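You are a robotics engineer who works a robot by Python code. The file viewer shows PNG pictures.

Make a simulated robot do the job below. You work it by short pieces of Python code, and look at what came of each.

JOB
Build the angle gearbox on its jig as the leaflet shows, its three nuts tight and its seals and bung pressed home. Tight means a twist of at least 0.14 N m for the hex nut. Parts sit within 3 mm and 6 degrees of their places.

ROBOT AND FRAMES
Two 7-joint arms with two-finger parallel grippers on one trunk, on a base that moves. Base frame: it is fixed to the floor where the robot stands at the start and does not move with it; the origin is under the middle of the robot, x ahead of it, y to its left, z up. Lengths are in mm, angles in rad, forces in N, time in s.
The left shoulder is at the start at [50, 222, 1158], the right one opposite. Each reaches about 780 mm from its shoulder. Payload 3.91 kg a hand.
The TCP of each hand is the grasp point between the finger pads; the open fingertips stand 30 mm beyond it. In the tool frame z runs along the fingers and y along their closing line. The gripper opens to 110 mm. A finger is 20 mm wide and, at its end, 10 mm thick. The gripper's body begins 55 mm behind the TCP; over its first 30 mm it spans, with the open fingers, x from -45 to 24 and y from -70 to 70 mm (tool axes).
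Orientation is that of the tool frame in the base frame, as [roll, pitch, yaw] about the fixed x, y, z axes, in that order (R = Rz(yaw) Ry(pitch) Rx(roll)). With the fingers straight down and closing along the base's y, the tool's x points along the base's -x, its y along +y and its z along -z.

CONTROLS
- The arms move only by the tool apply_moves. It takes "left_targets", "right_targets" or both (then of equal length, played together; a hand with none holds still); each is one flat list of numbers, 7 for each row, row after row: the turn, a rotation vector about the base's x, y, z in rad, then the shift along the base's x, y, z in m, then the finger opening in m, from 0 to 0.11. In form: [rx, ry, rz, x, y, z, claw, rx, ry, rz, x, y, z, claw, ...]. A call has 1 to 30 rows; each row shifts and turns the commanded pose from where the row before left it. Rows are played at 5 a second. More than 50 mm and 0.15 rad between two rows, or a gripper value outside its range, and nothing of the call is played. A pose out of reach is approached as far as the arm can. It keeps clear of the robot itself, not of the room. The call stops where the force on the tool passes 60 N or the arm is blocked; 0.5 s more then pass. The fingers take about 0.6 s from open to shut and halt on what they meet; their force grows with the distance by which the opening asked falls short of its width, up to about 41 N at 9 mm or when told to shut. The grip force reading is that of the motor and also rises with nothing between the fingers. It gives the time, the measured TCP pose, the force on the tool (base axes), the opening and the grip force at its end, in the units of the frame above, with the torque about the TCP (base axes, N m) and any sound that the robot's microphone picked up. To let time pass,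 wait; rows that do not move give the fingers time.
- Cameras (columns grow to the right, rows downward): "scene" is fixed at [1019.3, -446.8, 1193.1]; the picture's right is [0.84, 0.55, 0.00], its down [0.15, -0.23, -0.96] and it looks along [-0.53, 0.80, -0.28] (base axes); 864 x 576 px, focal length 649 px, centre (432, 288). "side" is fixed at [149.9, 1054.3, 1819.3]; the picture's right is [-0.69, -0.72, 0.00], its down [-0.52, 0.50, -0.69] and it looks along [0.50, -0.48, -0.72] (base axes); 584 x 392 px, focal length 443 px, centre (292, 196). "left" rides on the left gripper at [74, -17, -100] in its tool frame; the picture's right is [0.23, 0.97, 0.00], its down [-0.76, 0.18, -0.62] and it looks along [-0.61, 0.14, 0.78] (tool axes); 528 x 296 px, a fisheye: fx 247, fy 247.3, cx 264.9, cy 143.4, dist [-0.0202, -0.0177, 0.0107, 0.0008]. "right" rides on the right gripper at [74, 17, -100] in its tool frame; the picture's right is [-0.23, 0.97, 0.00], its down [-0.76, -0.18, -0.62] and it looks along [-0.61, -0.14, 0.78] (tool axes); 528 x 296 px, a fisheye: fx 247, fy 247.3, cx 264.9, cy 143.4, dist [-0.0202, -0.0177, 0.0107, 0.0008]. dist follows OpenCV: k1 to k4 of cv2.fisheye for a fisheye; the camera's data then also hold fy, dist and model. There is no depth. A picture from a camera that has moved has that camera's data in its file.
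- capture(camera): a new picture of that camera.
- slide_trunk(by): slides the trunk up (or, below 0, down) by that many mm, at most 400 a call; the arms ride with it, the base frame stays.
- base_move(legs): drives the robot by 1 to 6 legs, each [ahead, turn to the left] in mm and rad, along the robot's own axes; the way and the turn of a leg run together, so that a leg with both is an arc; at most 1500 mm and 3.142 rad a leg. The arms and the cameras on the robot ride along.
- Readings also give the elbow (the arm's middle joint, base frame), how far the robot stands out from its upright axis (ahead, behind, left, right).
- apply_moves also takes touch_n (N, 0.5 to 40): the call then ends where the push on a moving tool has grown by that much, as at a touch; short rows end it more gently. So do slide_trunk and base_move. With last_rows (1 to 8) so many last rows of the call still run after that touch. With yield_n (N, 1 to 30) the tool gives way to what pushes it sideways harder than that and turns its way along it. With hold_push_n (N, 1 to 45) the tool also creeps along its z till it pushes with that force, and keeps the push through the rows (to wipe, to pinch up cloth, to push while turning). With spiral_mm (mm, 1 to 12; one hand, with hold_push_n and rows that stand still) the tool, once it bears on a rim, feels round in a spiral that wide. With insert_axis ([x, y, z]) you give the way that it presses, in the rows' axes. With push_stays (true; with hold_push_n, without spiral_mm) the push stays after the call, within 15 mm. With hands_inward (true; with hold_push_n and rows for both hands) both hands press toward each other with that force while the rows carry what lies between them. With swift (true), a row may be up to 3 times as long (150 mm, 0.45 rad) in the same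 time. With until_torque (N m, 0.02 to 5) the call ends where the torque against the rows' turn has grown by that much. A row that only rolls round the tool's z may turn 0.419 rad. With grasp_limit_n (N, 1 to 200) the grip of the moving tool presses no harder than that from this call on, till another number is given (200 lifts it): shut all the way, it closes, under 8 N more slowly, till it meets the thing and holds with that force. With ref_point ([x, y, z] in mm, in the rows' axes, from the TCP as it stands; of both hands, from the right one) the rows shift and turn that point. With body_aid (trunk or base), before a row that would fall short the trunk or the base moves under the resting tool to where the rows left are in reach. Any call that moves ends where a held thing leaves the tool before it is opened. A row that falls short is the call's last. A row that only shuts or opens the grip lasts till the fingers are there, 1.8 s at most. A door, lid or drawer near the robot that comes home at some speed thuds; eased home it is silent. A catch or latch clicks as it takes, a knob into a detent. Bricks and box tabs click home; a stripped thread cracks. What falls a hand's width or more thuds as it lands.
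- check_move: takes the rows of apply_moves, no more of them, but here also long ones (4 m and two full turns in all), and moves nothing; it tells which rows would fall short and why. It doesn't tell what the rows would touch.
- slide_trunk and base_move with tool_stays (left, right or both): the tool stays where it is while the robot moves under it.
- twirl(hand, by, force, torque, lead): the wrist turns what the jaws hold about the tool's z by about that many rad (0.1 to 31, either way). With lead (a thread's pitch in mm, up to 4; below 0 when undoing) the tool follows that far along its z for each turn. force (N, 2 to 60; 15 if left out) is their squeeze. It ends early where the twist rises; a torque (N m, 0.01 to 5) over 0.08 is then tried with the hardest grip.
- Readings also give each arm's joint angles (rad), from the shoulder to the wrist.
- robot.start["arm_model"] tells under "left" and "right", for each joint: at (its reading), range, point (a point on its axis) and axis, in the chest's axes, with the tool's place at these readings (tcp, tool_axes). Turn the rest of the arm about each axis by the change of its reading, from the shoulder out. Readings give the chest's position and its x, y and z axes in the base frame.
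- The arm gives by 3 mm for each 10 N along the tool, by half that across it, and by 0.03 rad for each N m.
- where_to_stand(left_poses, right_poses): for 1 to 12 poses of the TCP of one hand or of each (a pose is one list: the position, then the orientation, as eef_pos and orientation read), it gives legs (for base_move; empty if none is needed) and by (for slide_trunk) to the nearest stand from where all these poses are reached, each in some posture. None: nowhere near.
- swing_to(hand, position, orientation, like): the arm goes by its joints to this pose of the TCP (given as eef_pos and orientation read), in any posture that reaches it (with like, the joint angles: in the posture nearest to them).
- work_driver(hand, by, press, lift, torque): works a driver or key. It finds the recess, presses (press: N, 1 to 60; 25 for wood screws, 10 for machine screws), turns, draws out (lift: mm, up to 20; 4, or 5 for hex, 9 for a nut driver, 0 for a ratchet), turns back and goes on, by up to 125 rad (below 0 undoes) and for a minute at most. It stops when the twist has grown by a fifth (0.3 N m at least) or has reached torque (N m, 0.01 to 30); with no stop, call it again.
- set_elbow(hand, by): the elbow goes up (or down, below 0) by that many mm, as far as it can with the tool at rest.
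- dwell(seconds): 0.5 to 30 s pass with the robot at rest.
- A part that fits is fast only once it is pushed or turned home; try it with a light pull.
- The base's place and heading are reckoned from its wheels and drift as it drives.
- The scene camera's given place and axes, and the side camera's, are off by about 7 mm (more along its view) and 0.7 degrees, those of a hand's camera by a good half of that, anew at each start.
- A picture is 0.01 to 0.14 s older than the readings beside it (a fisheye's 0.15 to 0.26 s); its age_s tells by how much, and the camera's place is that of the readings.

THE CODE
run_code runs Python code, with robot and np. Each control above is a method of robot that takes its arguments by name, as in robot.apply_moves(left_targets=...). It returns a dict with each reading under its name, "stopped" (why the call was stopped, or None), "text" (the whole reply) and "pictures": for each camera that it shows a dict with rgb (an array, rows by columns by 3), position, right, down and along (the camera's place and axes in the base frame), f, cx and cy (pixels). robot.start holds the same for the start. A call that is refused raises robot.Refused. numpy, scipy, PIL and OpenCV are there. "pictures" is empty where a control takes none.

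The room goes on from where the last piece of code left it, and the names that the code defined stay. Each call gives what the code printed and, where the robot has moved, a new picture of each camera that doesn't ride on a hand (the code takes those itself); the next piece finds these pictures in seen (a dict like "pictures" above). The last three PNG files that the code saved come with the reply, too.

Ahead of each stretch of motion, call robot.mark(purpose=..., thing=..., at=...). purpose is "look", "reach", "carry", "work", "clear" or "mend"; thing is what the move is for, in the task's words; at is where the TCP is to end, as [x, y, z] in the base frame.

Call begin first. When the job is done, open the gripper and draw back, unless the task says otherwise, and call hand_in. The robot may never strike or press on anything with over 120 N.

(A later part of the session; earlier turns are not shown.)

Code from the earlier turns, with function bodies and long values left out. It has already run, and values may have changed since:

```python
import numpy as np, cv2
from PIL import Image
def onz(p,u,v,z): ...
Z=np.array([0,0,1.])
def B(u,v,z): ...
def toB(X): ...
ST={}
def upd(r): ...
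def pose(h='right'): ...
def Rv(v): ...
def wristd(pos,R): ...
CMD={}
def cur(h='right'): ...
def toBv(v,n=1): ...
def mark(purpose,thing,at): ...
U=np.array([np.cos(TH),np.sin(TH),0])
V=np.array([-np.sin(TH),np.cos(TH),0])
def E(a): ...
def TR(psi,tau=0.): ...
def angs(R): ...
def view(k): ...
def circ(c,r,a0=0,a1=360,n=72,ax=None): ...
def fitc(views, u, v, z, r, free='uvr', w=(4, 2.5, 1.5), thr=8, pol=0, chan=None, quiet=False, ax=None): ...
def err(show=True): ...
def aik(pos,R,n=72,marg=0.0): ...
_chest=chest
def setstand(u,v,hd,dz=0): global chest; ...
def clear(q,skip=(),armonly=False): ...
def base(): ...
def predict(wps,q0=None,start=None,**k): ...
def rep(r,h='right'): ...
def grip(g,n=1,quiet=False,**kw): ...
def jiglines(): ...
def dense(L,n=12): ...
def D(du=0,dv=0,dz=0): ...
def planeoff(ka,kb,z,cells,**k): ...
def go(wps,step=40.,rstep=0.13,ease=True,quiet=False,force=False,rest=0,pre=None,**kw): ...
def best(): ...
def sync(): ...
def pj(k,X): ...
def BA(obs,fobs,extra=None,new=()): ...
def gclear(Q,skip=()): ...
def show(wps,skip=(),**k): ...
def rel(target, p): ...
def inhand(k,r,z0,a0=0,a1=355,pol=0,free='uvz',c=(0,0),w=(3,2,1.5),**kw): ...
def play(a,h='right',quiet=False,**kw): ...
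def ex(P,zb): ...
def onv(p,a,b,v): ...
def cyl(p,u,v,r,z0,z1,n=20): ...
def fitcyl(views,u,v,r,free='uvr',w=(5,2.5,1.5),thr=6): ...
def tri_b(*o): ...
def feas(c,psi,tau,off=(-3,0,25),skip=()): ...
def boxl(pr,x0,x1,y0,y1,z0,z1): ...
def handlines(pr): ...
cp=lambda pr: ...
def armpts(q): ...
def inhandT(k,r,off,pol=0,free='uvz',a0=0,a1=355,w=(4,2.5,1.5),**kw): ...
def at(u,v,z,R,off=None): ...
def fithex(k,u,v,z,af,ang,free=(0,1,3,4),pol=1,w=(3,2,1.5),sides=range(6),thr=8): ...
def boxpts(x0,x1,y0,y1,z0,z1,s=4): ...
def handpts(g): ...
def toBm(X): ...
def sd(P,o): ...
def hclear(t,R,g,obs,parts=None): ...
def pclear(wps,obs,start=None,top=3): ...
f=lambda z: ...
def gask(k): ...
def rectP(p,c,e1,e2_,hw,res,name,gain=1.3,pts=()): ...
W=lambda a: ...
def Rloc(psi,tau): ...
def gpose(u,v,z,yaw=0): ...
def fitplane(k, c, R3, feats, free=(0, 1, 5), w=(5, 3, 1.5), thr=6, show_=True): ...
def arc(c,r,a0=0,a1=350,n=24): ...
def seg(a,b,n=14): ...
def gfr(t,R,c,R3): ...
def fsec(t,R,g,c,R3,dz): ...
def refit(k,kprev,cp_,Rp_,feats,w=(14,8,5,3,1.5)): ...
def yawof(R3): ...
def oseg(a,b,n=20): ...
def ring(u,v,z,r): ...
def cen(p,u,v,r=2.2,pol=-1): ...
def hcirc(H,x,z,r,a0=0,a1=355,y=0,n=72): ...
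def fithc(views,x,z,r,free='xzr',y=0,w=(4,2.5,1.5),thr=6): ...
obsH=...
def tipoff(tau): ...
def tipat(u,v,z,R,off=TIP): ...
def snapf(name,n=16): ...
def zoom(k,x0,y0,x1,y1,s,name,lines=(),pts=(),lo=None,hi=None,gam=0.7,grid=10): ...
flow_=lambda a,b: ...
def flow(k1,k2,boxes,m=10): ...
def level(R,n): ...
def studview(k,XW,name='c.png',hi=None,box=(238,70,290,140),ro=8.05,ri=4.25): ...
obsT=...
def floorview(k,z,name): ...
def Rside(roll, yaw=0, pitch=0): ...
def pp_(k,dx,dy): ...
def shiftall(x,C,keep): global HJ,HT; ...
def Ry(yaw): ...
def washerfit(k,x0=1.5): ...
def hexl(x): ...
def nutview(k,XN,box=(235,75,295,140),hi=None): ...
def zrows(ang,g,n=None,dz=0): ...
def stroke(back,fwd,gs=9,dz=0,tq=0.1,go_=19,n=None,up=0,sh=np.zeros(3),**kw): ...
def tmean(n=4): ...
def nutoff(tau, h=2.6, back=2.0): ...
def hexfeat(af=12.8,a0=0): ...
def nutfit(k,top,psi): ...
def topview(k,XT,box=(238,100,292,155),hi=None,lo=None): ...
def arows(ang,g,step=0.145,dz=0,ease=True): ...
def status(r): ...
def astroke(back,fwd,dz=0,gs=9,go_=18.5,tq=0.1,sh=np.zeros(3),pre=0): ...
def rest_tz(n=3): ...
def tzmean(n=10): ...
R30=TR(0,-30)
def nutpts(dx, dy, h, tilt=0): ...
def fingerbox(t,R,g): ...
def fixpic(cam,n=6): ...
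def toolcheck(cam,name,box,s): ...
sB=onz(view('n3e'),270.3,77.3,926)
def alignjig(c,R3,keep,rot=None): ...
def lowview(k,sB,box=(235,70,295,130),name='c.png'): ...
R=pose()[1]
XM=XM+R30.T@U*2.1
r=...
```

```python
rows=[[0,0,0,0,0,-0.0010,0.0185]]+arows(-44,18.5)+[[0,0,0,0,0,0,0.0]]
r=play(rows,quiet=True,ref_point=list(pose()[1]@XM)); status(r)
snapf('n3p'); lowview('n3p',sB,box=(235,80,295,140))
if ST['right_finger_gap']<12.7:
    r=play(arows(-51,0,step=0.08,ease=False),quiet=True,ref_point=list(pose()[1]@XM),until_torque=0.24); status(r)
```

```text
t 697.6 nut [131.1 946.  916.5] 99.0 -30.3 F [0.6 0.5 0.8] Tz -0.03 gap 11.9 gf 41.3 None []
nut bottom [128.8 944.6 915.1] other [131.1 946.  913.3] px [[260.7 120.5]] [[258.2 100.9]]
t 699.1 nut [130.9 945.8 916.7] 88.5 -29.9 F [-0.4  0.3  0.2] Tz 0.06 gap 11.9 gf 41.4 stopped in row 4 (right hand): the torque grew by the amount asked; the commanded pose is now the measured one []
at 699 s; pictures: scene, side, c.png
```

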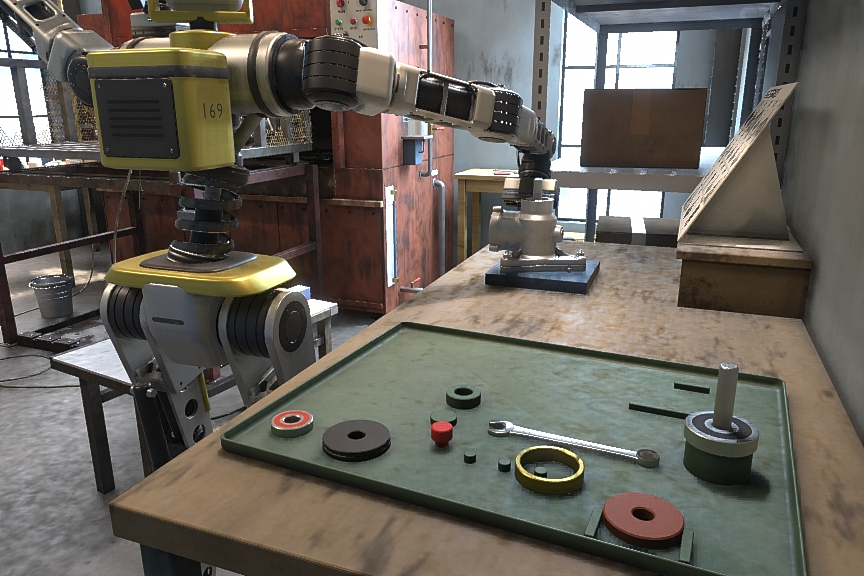

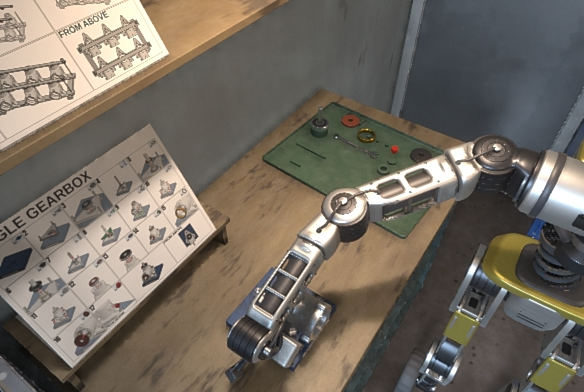

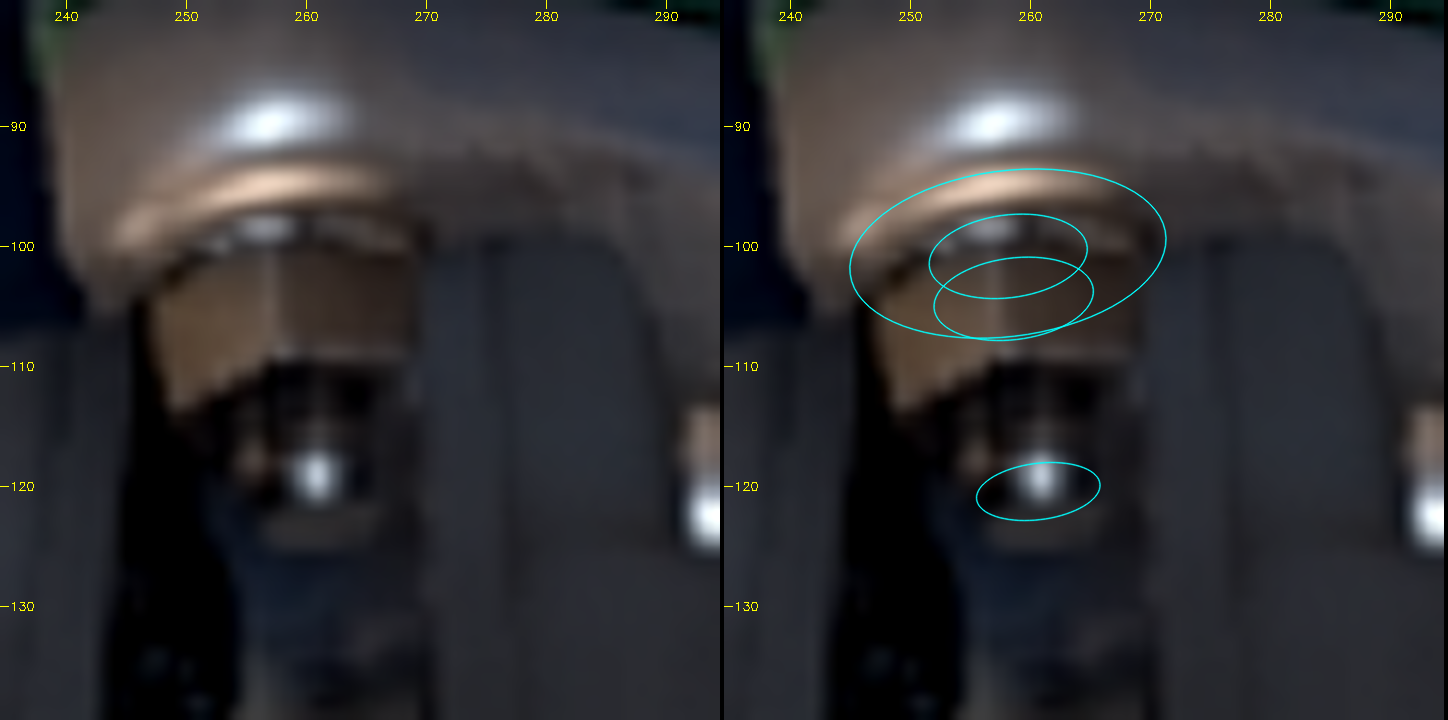

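```python
r=play(arows(-40,0,step=0.08,ease=False),quiet=True,ref_point=list(pose()[1]@XM),until_torque=0.24); status(r)
```

```text
t 699.9 nut [131.2 945.9 917.4] 86.0 -30.1 F [ 1.1  0.1 -0.3] Tz 0.07 gap 12.0 gf 40.7 stopped in row 3 (right hand): the torque grew by the amount asked; the commanded pose is now the measured one []
at 700 s; pictures: scene, side
```

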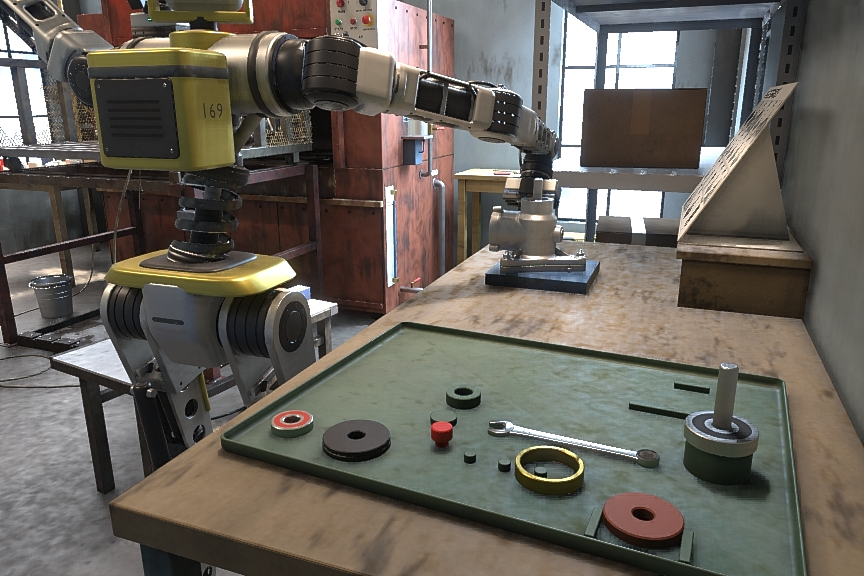

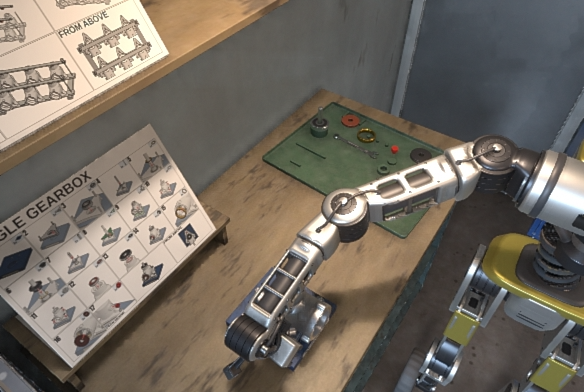

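```python
r=play(arows(-12,0,step=0.015,ease=False),quiet=True,ref_point=list(pose()[1]@XM),until_torque=0.18); status(r); print(ST['right_wrist_torque'])
snapf('n3q'); lowview('n3q',sB,box=(235,80,295,140))
```

```text
t 700.9 nut [131.3 946.  917.4] 84.8 -30.0 F [-0.2  0.5  0.3] Tz 0.07 gap 11.9 gf 41.0 stopped in row 3 (right hand): the torque grew by the amount asked; the commanded pose is now the measured one []
[-0.03, 0.04, 0.07]
nut bottom [130.3 944.4 914.8] other [131.3 946.  914.1] px [[260.5 120.9]] [[258.2 101.3]]
at 701 s; pictures: scene, side, c.png
```

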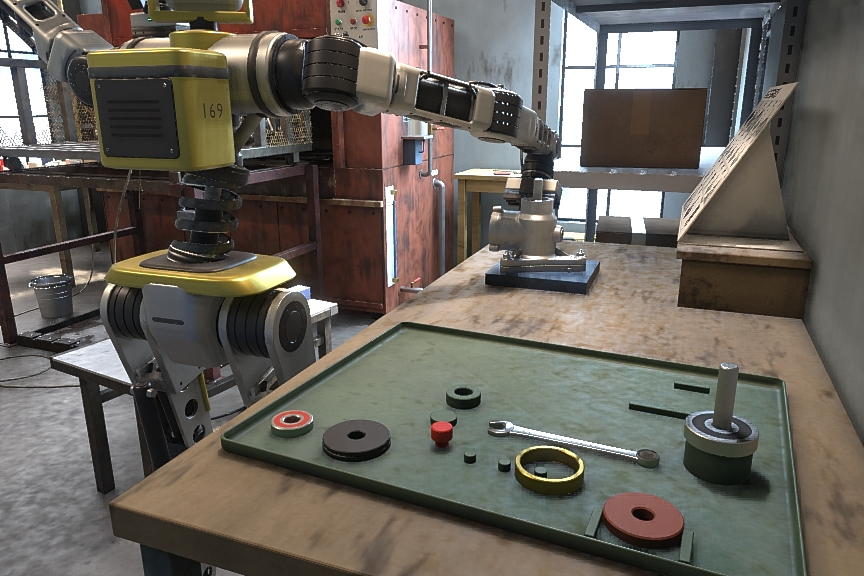

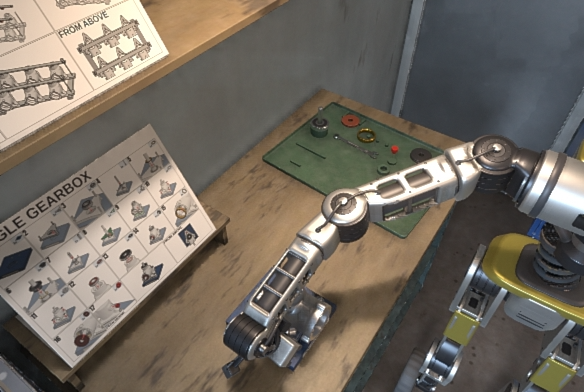

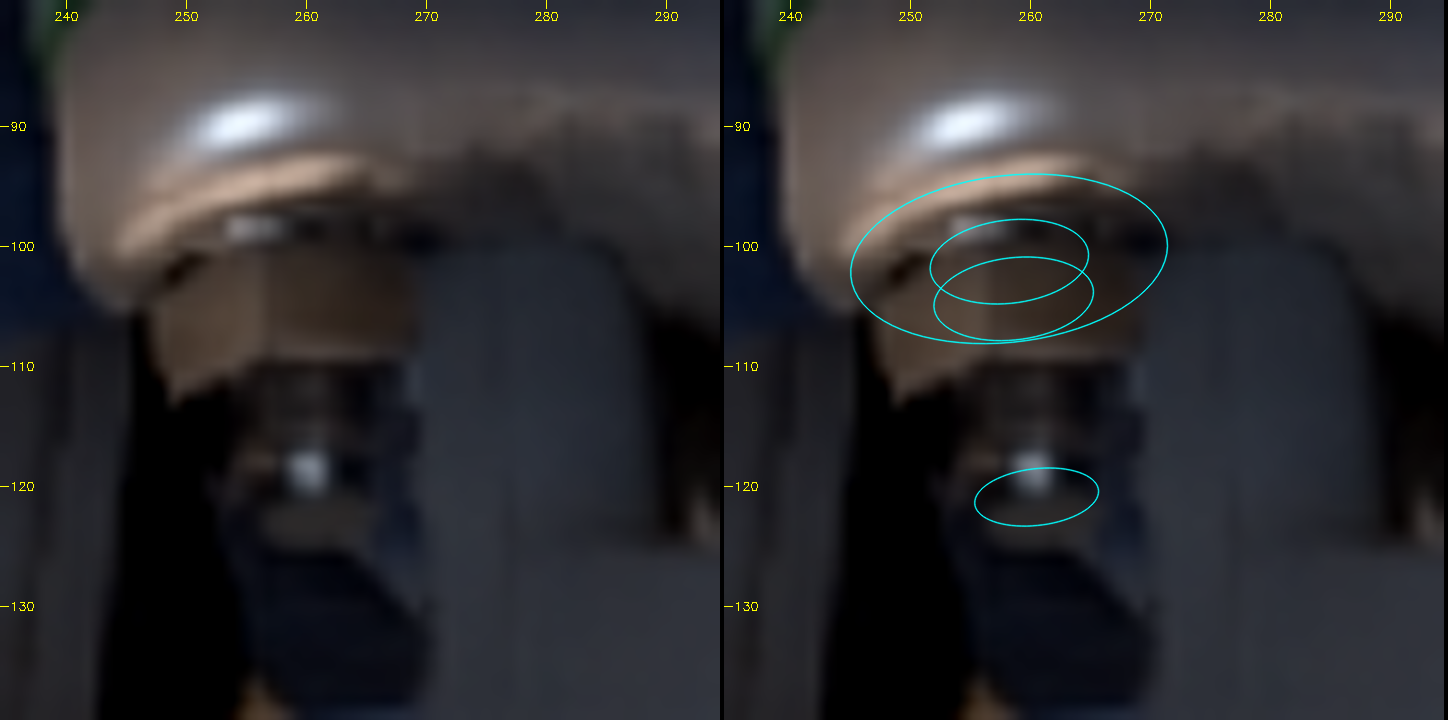

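```python
for k,nm in(('leaf1','a.png'),('leaf2','b.png')):
    p=view(k); im=p['rgb'].astype(np.float32); im=im+0.8*(im-cv2.GaussianBlur(im,(0,0),1.0))
    Image.fromarray(np.clip(cv2.resize(im,None,fx=3.4,fy=3.4,interpolation=cv2.INTER_LANCZOS4)*1.15,0,255).astype(np.uint8)).save(nm)
```

```text
at 701 s; pictures: a.png, b.png
```

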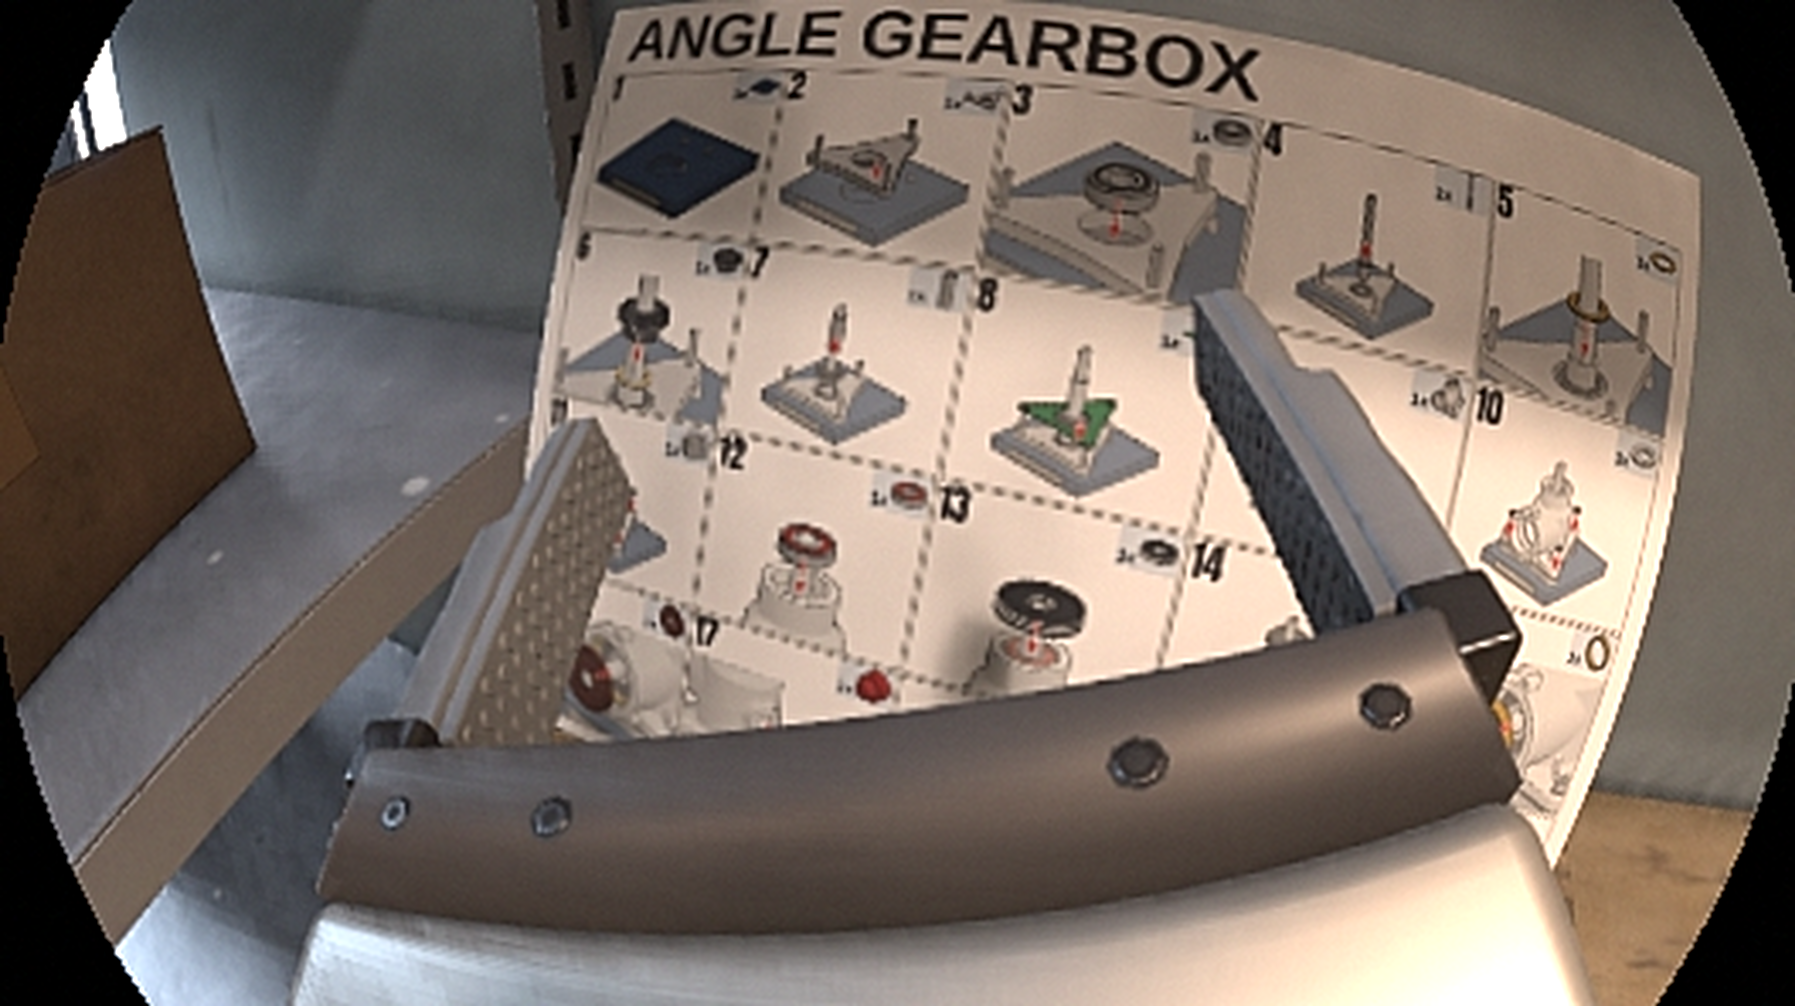

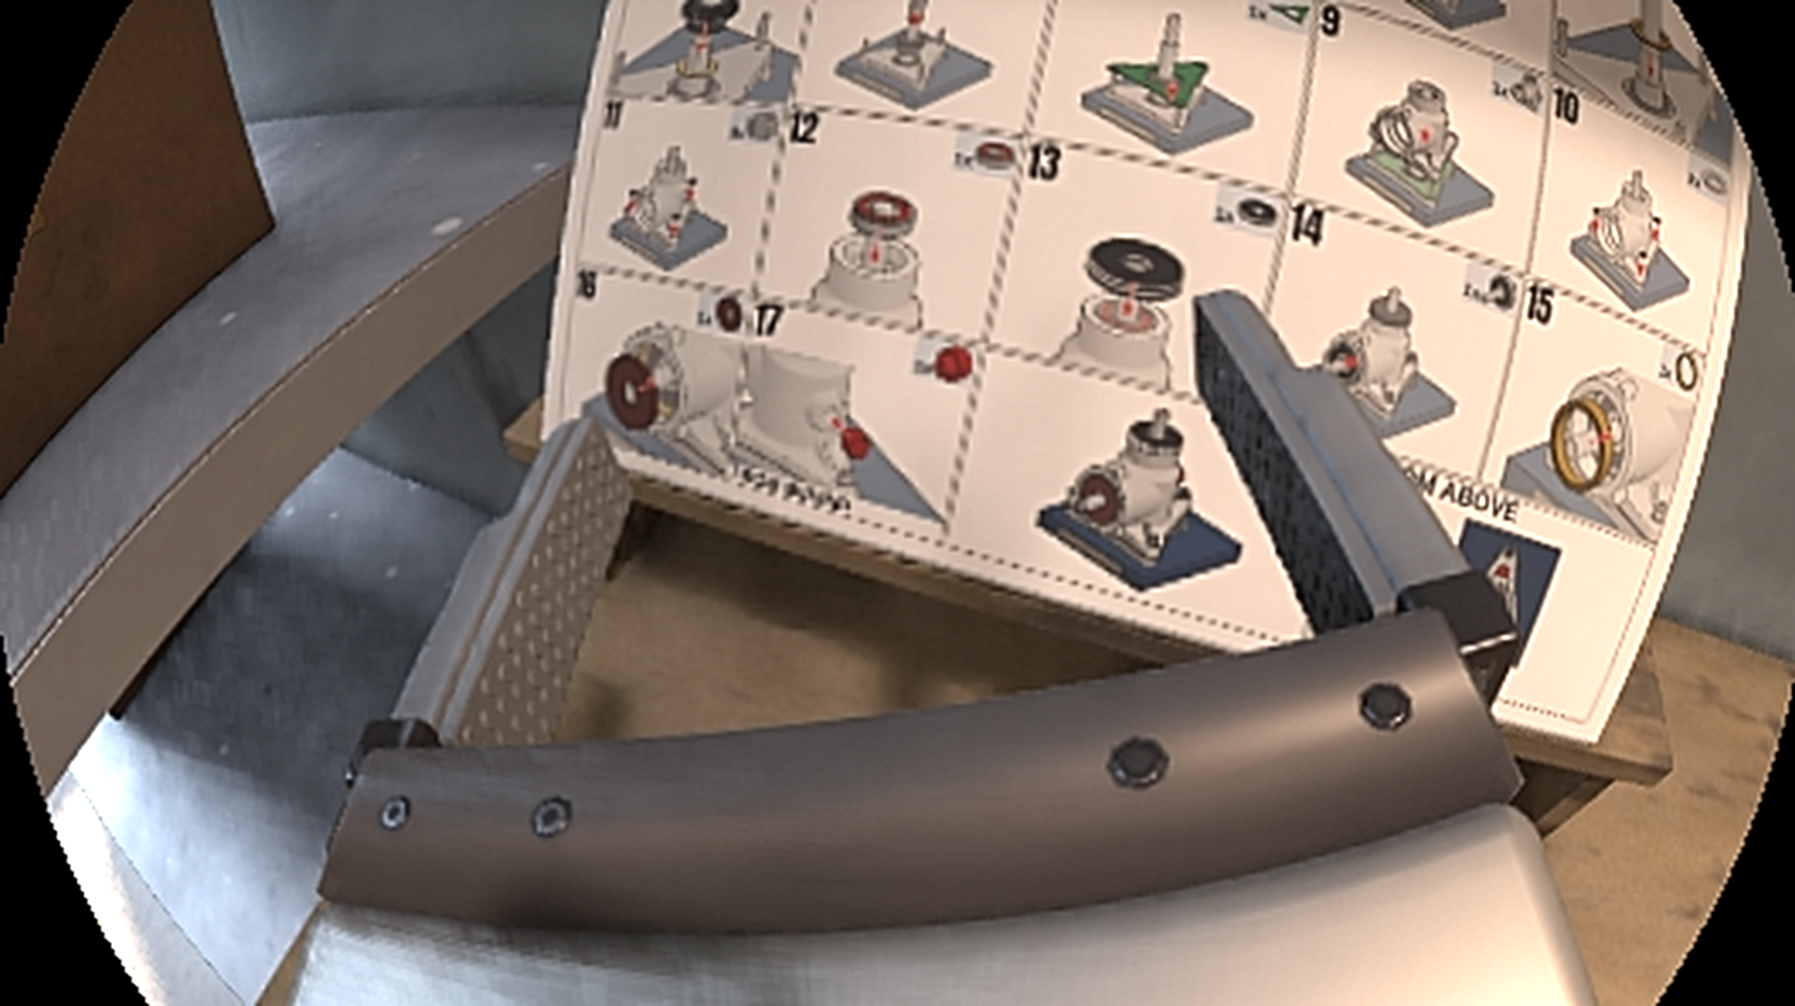

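```python
def Rins(tau,w):
    t=np.radians(tau); z=np.cos(t)*U+np.sin(t)*w; x=-np.sin(t)*U+np.cos(t)*w; return np.stack([x,np.cross(z,x),z],1)
def summ(t,R,marg=0.08):
    S=aik(t,R,72,marg)
    if len(S): S=S[(S[:,5]>0)&(S[:,2]<0.3)]
    return (round(wristd(t,R)),(round(S[:,7].min()),round(S[:,7].max()),len(S)) if len(S) else None)
bu,bv=base()[0]
for hd in(42,48,54,60):
    setstand(bu,bv,hd,78)
    T={'rb':(B(69,168,896),TR(-30,0)),'rb10':(B(69,168,896),TR(-30,-10)),'bs':(B(149,163,896),TR(-30,0)),'top':(B(171,878,1045),TR(60,0)),'tophi':(B(171,878,1105),TR(60,0)),
       'cart20':(B(488,242,965),TR(-15,20)),'cart30':(B(488,242,965),TR(-15,30)),'ring0':(B(345,173,898),TR(-20,0)),'rs10':(B(425,132,895),TR(-25,10)),'rs20':(B(420,135,895),TR(-25,20)),
       'in20':(B(45,872,953),Rins(20,V)),'in20o':(B(-40,872,953),Rins(20,V)),'in30':(B(45,872,953),Rins(30,V)),'in30o':(B(-40,872,953),Rins(30,V)),'in0':(B(60,878,953),Rins(0,V))}
    print(hd,{k:summ(*v) for k,v in T.items()})
chest=_chest
```

```text
42 {'rb': (302, (-65, 40, 21)), 'rb10': (331, (-75, 40, 24)), 'bs': (358, (-95, 35, 27)), 'top': (590, None), 'tophi': (593, None), 'cart20': (553, (-150, -55, 20)), 'cart30': (526, (-140, -5, 26)), 'ring0': (514, (-60, 5, 14)), 'rs10': (570, (-135, -35, 21)), 'rs20': (536, (-110, -30, 13)), 'in20': (530, (-165, -105, 13)), 'in20o': (541, None), 'in30': (505, (-180, 175, 18)), 'in30o': (513, (-165, -105, 13)), 'in0': (591, None)}
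48 {'rb': (308, (-45, 45, 18)), 'rb10': (337, (-50, 45, 20)), 'bs': (361, (-75, 40, 24)), 'top': (567, (-160, -40, 25)), 'tophi': (570, (-140, -35, 22)), 'cart20': (544, (-130, 0, 25)), 'cart30': (517, (-105, 15, 25)), 'ring0': (510, (-135, 15, 31)), 'rs10': (566, (-105, -40, 14)), 'rs20': (533, (-125, 5, 16)), 'in20': (514, (-180, -60, 17)), 'in20o': (527, (-155, -130, 6)), 'in30': (489, (-180, 175, 19)), 'in30o': (500, (-180, -110, 15)), 'in0': (574, None)}
54 {'rb': (318, (-25, 50, 15)), 'rb10': (346, (-35, 50, 18)), 'bs': (367, (-55, 45, 21)), 'top': (543, (-140, -40, 21)), 'tophi': (546, (-125, -40, 18)), 'cart20': (539, (-80, 20, 21)), 'cart30': (513, (-125, 25, 31)), 'ring0': (510, (-145, 25, 35)), 'rs10': (566, (-130, -10, 11)), 'rs20': (533, (-145, 15, 33)), 'in20': (497, (-180, 175, 16)), 'in20o': (512, (-175, -140, 8)), 'in30': (472, (-180, 175, 20)), 'in30o': (485, (-180, 175, 14)), 'in0': (557, (-160, -140, 5))}
60 {'rb': (331, (-15, 55, 15)), 'rb10': (358, (-20, 55, 16)), 'bs': (377, (-35, 50, 18)), 'top': (519, (-130, -45, 18)), 'tophi': (522, (-115, -45, 15)), 'cart20': (538, (-135, 30, 34)), 'cart30': (511, (-140, 30, 35)), 'ring0': (514, (-155, 35, 39)), 'rs10': (570, (-150, 10, 21)), 'rs20': (536, (-155, 25, 37)), 'in20': (480, (-180, 175, 15)), 'in20o': (497, (-180, 175, 9)), 'in30': (455, (-180, 175, 20)), 'in30o': (470, (-180, 175, 14)), 'in0': (538, (-180, -150, 7))}
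at 701 s; pictures: none, as the robot has not moved
```

```python
p,R,_=cur()
w1=[(p-R[:,2]*14+Z*3,R,18),(p-R[:,2]*48+V*8+Z*8,TR(88,-28),22),(B(80,950,1040),TR(92,-18),30),(B(60,800,1050),TR(90,-5),50)]
show(w1); pclear(w1,obsH); a,Q,worst,cl,pp=predict(w1); print(Q[::2].round(2))
Cb=B(*base()[0],0); Rz_=Rv(Z*np.radians(-43.5)); m2=Rz_@(w1[-1][0]-Cb)+Cb; Rm2=Rz_@w1[-1][1]; print(toB(m2),angs(Rm2))
setstand(*base()[0],48,78)
for ps in(0,-30,30):
    w2=[(B(150,300,1000),TR((ps+46)/2,0),60),(B(75,175,950),TR(ps,0),60),(B(69,168,930),TR(ps,0),60),(B(69,168,896),TR(ps,0),60)]
    show(w2,q0=Q[-1],start=(m2,Rm2,50)); a,Q2,worst,cl,pp=predict(w2,q0=Q[-1],start=(m2,Rm2,50)); print(Q2[::3].round(2))
chest=_chest
```

```text
rows 9 worst 0.3 arm clear (63, 'jshaft') qend [ 1.32  1.55 -1.32  2.2  -1.52  1.64  0.68] margin [1.55 1.02 1.09 0.32 1.2  0.07 2.33] maxwd 576 elbow z 1183
   hand clear (7, 'jig')
[(13.4, 'f-', 'lugL', [133.0, 961.0, 960.0]), (15.8, 'f+', 'lugT', [62.0, 859.0, 1049.0]), (17.8, 'f+', 'boss', [132.0, 957.0, 950.0])]
[[ 1.32  0.74 -1.46  0.67 -1.62  1.9   0.04]
 [ 1.41  0.82 -1.43  0.9  -1.62  1.94  0.11]
 [ 1.4   1.06 -1.36  1.46 -1.55  1.87  0.41]
 [ 1.35  1.31 -1.33  1.89 -1.52  1.76  0.6 ]
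 [ 1.32  1.55 -1.32  2.2  -1.52  1.64  0.68]]
[ 175.1  469.9 1050. ] (np.float64(46.5), np.float64(-5.0), np.float64(-0.0))
rows 10 worst 0.3 arm clear (106, 'tray') qend [ 0.96  2.37 -2.16  2.17 -1.81  0.49  0.64] margin [1.66 0.03 0.41 0.17 1.06 0.41 2.35] maxwd 308 elbow z 1243
   hand clear (100, 'cup')
[[ 1.31  1.66 -1.33  2.24 -1.52  1.6   0.66]
 [ 1.24  2.17 -1.55  2.35 -1.61  1.28  0.56]
 [ 1.06  2.54 -1.83  2.31 -1.62  0.88  0.45]
 [ 0.96  2.37 -2.16  2.17 -1.81  0.49  0.64]]
rows 12 worst 0.1 arm clear (106, 'tray') qend [ 1.    2.39 -2.17  2.17 -1.81  0.53  1.15] margin [1.65 0.03 0.4  0.17 1.05 0.4  1.85] maxwd 308 elbow z 1242
   hand clear (100, 'cup')
[[ 1.31  1.65 -1.33  2.23 -1.52  1.61  0.68]
 [ 1.25  2.1  -1.5   2.34 -1.59  1.33  0.76]
 [ 1.24  2.42 -1.73  2.33 -1.65  1.13  0.84]
 [ 0.91  2.53 -1.95  2.27 -1.6   0.64  0.99]]
rows 10 worst 0.3 arm clear (106, 'tray') qend [ 0.96  2.37 -2.16  2.17 -1.81  0.5   0.11] margin [1.66 0.03 0.41 0.17 1.06 0.41 2.38] maxwd 308 elbow z 1243
   hand clear (99, 'cup')
[[ 1.31  1.66 -1.33  2.24 -1.52  1.6   0.62]
 [ 1.24  2.17 -1.55  2.35 -1.61  1.28  0.34]
 [ 1.06  2.54 -1.83  2.31 -1.62  0.88  0.01]
 [ 0.96  2.37 -2.16  2.17 -1.81  0.5   0.11]]
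at 701 s; pictures: none, as the robot has not moved
```

```python
setstand(*base()[0],47.5,78)
for mid in[(B(200,330,960),B(140,210,938)),(B(210,350,950),B(150,220,935))]:
    w2=[(mid[0],TR(35,-5),60),(mid[1],TR(22,-5),60),(B(69,168,925),TR(20,0),60),(B(69,168,896),TR(20,0),60)]
    show(w2,q0=Q[-1],start=(m2,Rm2,50)); a,Q2,worst,cl,pp=predict(w2,q0=Q[-1],start=(m2,Rm2,50)); print(Q2[::2].round(2)); pclear(w2[:3],obsT,start=(m2,Rm2,50))
chest=_chest; print(obsT)
```

```text
rows 12 worst 0.1 arm clear (106, 'tray') qend [ 1.16  2.46 -2.18  2.18 -1.83  0.68  0.22] margin [1.67 0.06 0.38 0.3  1.03 0.41 2.38] maxwd 328 elbow z 1238
   hand clear (43, 'cup')
[[ 1.3   1.6  -1.35  2.18 -1.54  1.6   0.62]
 [ 1.2   1.78 -1.47  2.14 -1.61  1.38  0.5 ]
 [ 1.14  1.93 -1.59  2.1  -1.62  1.21  0.39]
 [ 1.11  2.13 -1.72  2.1  -1.6   1.07  0.31]
 [ 1.1   2.34 -1.89  2.16 -1.63  0.9   0.23]
 [ 1.12  2.51 -2.11  2.21 -1.77  0.71  0.17]]
[(45.0, 'f+', 'bung', [166.0, 243.0, 944.0]), (98.2, 'f-', 'bung', [152.0, 223.0, 941.0]), (111.4, 'body', 'bung', [152.0, 223.0, 941.0])]
rows 13 worst 0.1 arm clear (106, 'tray') qend [ 1.13  2.44 -2.18  2.18 -1.83  0.65  0.23] margin [1.67 0.07 0.39 0.29 1.03 0.41 2.38] maxwd 337 elbow z 1236
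   hand clear (34, 'cup')
[[ 1.29  1.59 -1.35  2.17 -1.55  1.59  0.62]
 [ 1.19  1.72 -1.47  2.1  -1.62  1.37  0.52]
 [ 1.13  1.84 -1.57  2.06 -1.63  1.21  0.44]
 [ 1.09  2.04 -1.68  2.07 -1.61  1.08  0.36]
 [ 1.07  2.23 -1.82  2.11 -1.6   0.95  0.29]
 [ 1.06  2.49 -2.03  2.22 -1.7   0.73  0.17]
 [ 1.13  2.44 -2.18  2.18 -1.83  0.65  0.23]]
[(40.6, 'f+', 'bung', [172.0, 250.0, 938.0]), (95.5, 'f-', 'bung', [152.0, 222.0, 935.0]), (105.7, 'body', 'bung', [158.0, 230.0, 936.0])]
{'cshaft': (488, 242, 8.6, 970), 'cb': (488, 242, 31.5, 909), 'seal': (430, 130, 31, 874), 'wr': (435, 226, 11, 873), 'ring': (345, 173.5, 31.5, 879), 'N3': (345.5, 124.3, 7.5, 870.5), 'bung': (230, 191, 10, 884), 'peg': (300, 173, 6, 871)}
at 701 s; pictures: none, as the robot has not moved
```

```python
mark('clear','nut on the left stud',B(60,800,1050))
grip(18,quiet=True); p,R,_=cur()
w1=[(p-R[:,2]*14+Z*3,R,18),(p-R[:,2]*48+V*8+Z*8,TR(88,-28),22),(B(80,950,1042),TR(92,-18),30),(B(60,800,1052),TR(90,-5),50)]
r=go(w1)
hov=B(72,170,935); mark('reach','red bearing',hov)
r=upd(robot.base_move(legs=[[0,float(np.radians(-44))]])); CMD.pop('right',None); rep(r); print(base(),r['stopped'])
w2=[(B(210,350,960),TR(35,-5),60),(B(150,220,940),TR(22,-5),60),(hov,TR(20,0),60)]
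show(w2); r=go(w2,rest=2); err(); snapf('rb1')
zoom('rb1',0,0,528,296,3,'a.png',pts=[B(69.3,168,873.9),B(149,163,874),B(230,191,883.6)],lines=[circ(B(69.3,168,873.9),21),circ(B(149,163,874),33)],lo=0,hi=255,gam=0.8,grid=50)
```

```text
t 704.0 tcp [  58.2  798.6 1050.4] F [-0.1 -0.4 -0.3] T [0.   0.   0.01] gap 50.3 gf 0.1 q [ 1.35  1.56 -1.35  2.21 -1.52  1.64  0.68] 
t 706.4 tcp [ 175.2  483.9 1050.1] F [ 0.7 -0.1 -0.1] T [-0.   -0.01 -0.02] gap 50.3 gf 0.0 q [ 1.35  1.55 -1.35  2.21 -1.52  1.64  0.68] 
(array([-292.4,  492.6]), np.float64(49.6)) None
rows 11 worst 0.1 arm clear (145, 'tray') qend [ 0.96  2.53 -2.08  2.24 -1.67  0.6   0.13] margin [1.65 0.03 0.49 0.28 1.17 0.42 2.37] maxwd 330 elbow z 1241
   hand clear (41, 'cup')
t 709.3 tcp [ 72.7 172.4 936.3] F [0.6 0.1 0.1] T [-0.02 -0.03  0.01] gap 59.2 gf 0.1 q [ 0.93  2.51 -2.07  2.24 -1.66  0.57  0.15] 
meas [ 73.2 170.7 935.4] [19.79  0.02  0.04] err [1.2 0.7 0.4] [-0.0005 -0.0006 -0.0037]
at 709 s; pictures: scene, side, a.png
```

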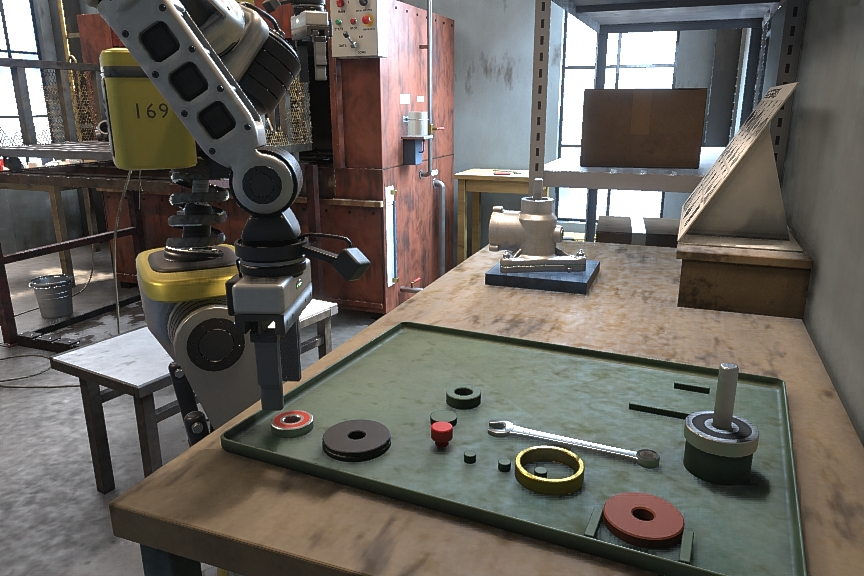

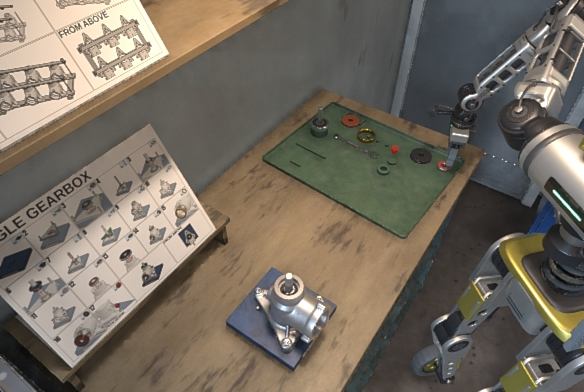

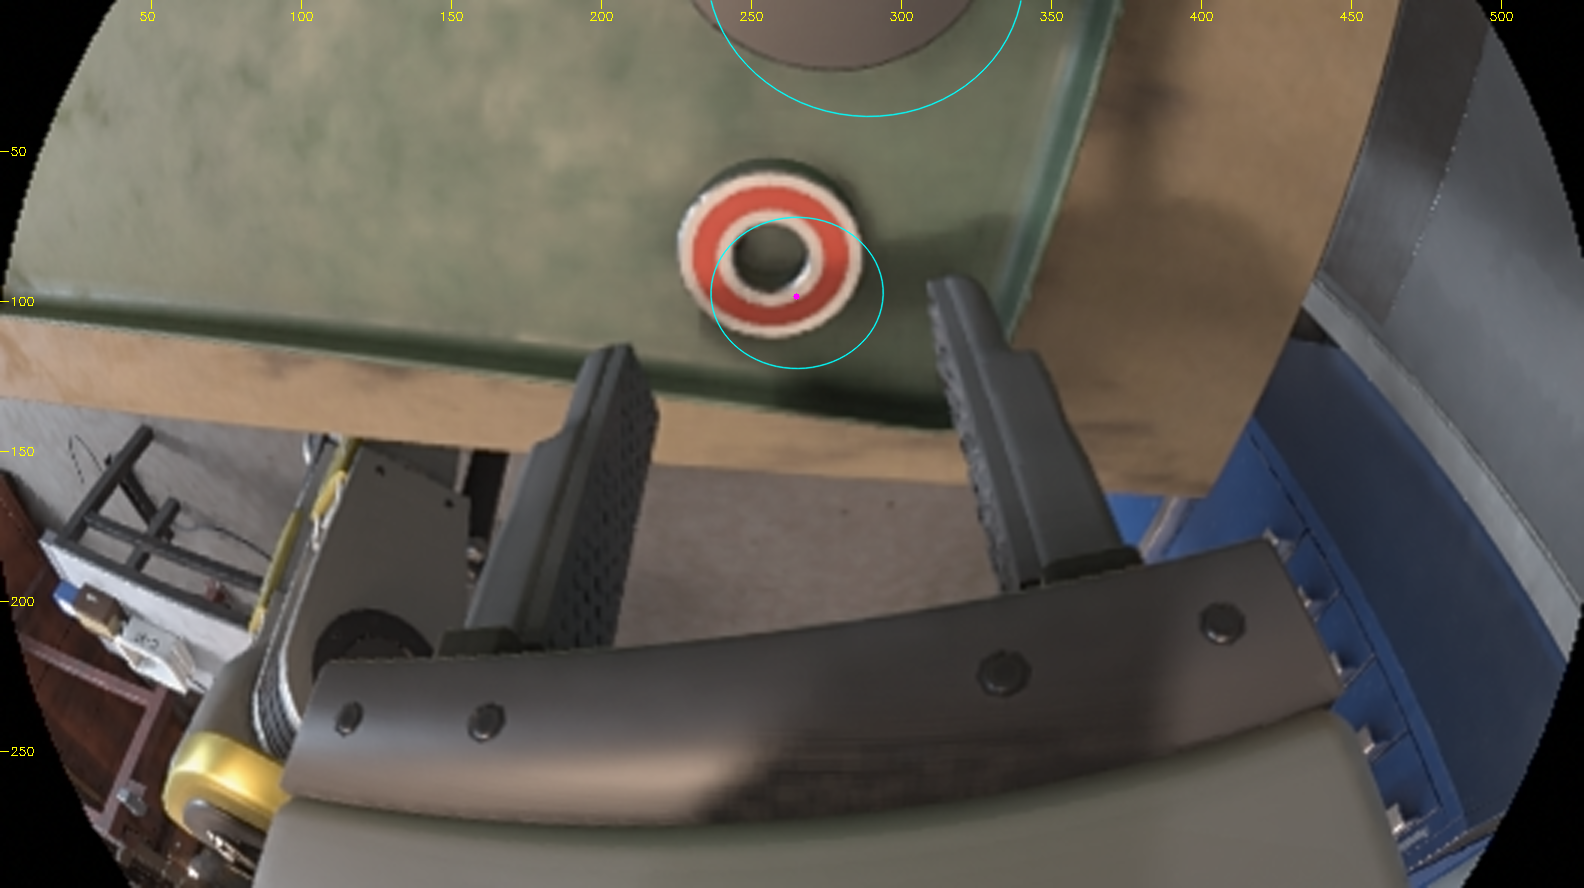

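```python
pv=view('rb1'); c=onz(pv,256.5,85.5,873.9); print(toB(c))
# tray's front rim and bench edge for the heading
print([toB(onz(pv,u_,v_,860.7)) for u_,v_ in[(2,132.7),(100,144),(230,156),(370,164.5),(401,165.5),(440,80),(465,5)]])
```

```text
[ 78.9 175.3 873.9]
[array([ -9.5, 564.3, 860.7]), array([ -4.6, 337.5, 860.7]), array([ -1.9, 192.5, 860.7]), array([  2. ,  49.9, 860.7]), array([  3.7,   8.8, 860.7]), array([108.9,  12.6, 860.7]), array([185.4,  11.8, 860.7])]
at 709 s; pictures: none, as the robot has not moved
```

```python
def alignpt(Xnow,Xnom,deg,keep):
    C=np.r_[ST['robot x, y, heading'][:2],0]; a=np.radians(deg); d=Xnow-(Rv([0,0,a])@(Xnom-C)+C); shiftall(np.r_[d[:2],a],C,keep); print('aligned',d.round(1),base())
xo=fitc(['rb1'],78.9,175.3,873.9,22,pol=-1); xi=fitc(['rb1'],78.9,175.3,873.9,9,pol=1); xr=fitc(['rb1'],78.9,175.3,873.9,18.5,pol=1); 
alignpt(B(xr[0],xr[1],873.9),B(69.3,168,873.9),1.3,('rb1',))
xo=fitc(['rb1'],69.3,168,873.9,22,pol=-1); xs=fitc([('rb1',130,230)],149,163,874,33,free='uv')
zoom('rb1',210,40,300,125,10,'a.png',lines=[circ(B(*xo[:3]),xo[3]),circ(B(xo[0],xo[1],864),xo[3]),circ(B(*xo[:3]),xi[3])],lo=0,hi=255)
```

```text
{'u': 78.64, 'v': 175.47, 'z': 873.9, 'r': 21.66} n 72 med 0.24 inl 0.83
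{'u': 78.79, 'v': 175.47, 'z': 873.9, 'r': 9.23} n 72 med 0.23 inl 0.81
{'u': 78.61, 'v': 175.4, 'z': 873.9, 'r': 18.64} n 72 med 0.13 inl 1.0
aligned [ 2.1 -0.6  0. ] (array([-294.4,  493.5]), np.float64(48.3))
{'u': 69.37, 'v': 168.07, 'z': 873.9, 'r': 21.63} n 72 med 0.21 inl 0.86
{'u': 148.35, 'v': 162.36, 'z': 874.0, 'r': 33.0} n 69 med 0.18 inl 0.9
at 709 s; pictures: a.png
```

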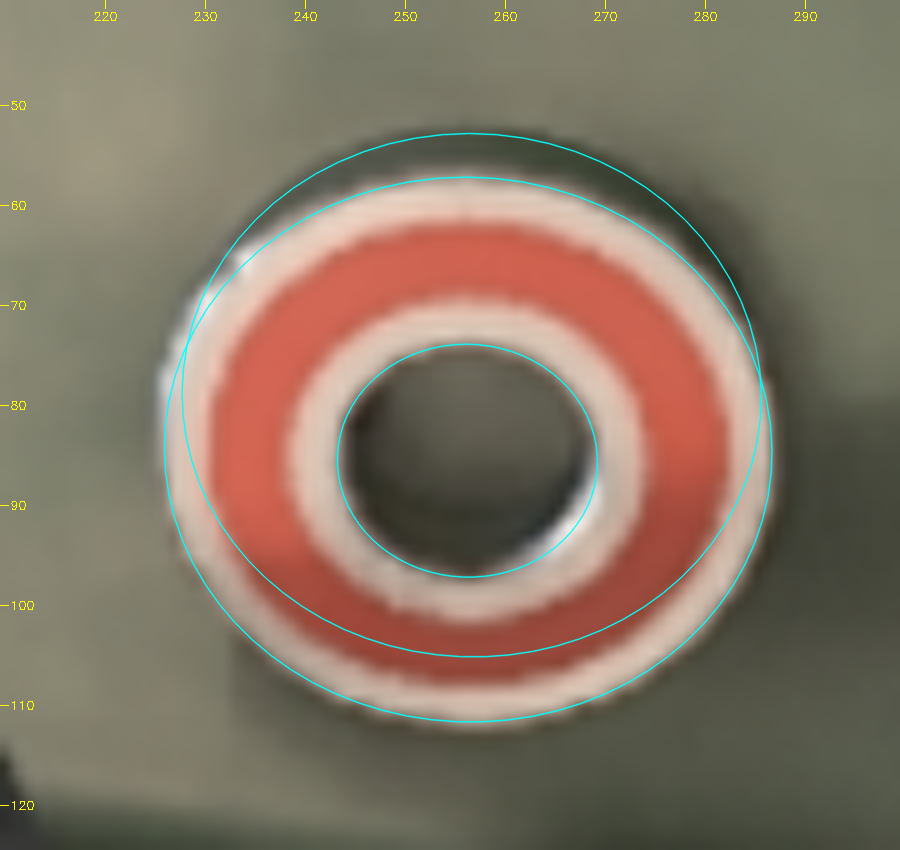

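```python
sync(); Rb=TR(20,0); tg=B(69.3,168,897.3)
mark('reach','red bearing',tg)
r=go([(tg+Z*14,Rb,56),(tg,Rb,54)],step=14,rest=2); err()
snapf('rb2'); x2=fitc(['rb2'],69.3,168,873.9,18.6,pol=1); t,R=view('rb2')['tcp']; print('in tool',(R.T@(B(*x2[:3])-t)).round(1))
x3=fitc(['rb1','rb2'],69.3,168,873.9,18.6,free='uvzr',pol=1)
zoom('rb2',190,60,340,170,7,'a.png',lines=[circ(B(*x2[:3]),21.7)],lo=0,hi=255)
```

```text
t 710.3 tcp [ 67.3 166.  896.3] F [-0.3  0.2 -0.2] T [-0.01  0.01  0.04] gap 54.6 gf 0.0 q [ 0.87  2.32 -2.16  2.17 -1.82  0.39  0.33] 
meas [ 66.9 165.4 896.1] [20.27  0.14 -0.01] err [-2.4 -2.6 -1.2] [ 0.001  -0.0021  0.0048]
{'u': 69.77, 'v': 168.71, 'z': 873.9, 'r': 18.59} n 72 med 0.12 inl 1.0
in tool [ 3.8 -2.1 22.2]
{'u': 67.52, 'v': 168.32, 'z': 870.39, 'r': 19.1} n 144 med 0.28 inl 0.91
at 710 s; pictures: scene, side, a.png
```

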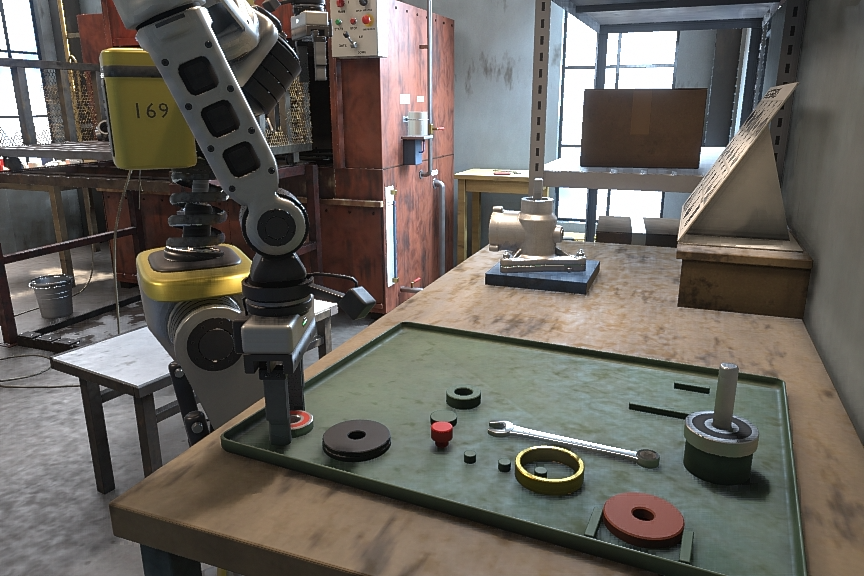

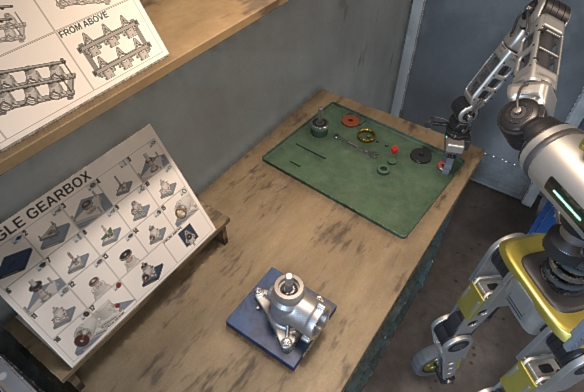

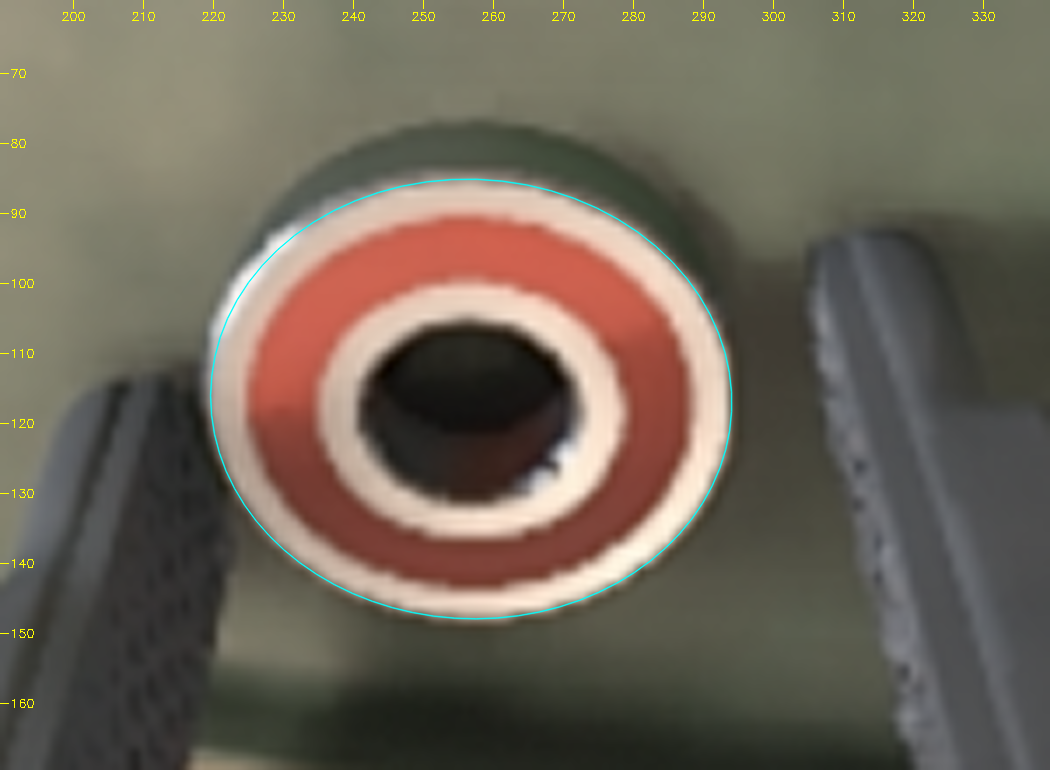

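```python
d=B(x2[0],x2[1],897.6)-t; print(toBv(d))
r=play([[0,0,0,*(d*0.85/1000),0.049],[0,0,0,0,0,0,0.038]]); err()
snapf('rb3'); x2=fitc(['rb3'],69.3,168,873.9,18.6,pol=1); t,R=view('rb3')['tcp']; XB=R.T@(B(*x2[:3])-t); print('in tool',XB.round(1))
```

```text
[2.9 3.3 1.5]
t 710.8 tcp [ 69.8 169.6 895.8] F [-0.8 -0.6 -0.5] T [0.01 0.01 0.01] gap 43.3 gf 24.4 q [ 0.87  2.32 -2.15  2.17 -1.81  0.4   0.34] 
meas [ 70.4 167.9 896.5] [20.36  0.03 -0.05] err [-1.4 -2.9 -2.1] [ 0.0011 -0.0001  0.0062]
{'u': 71.88, 'v': 170.21, 'z': 873.9, 'r': 18.66} n 72 med 0.15 inl 1.0
in tool [ 2.2 -1.7 22.6]
at 711 s; pictures: scene, side
```

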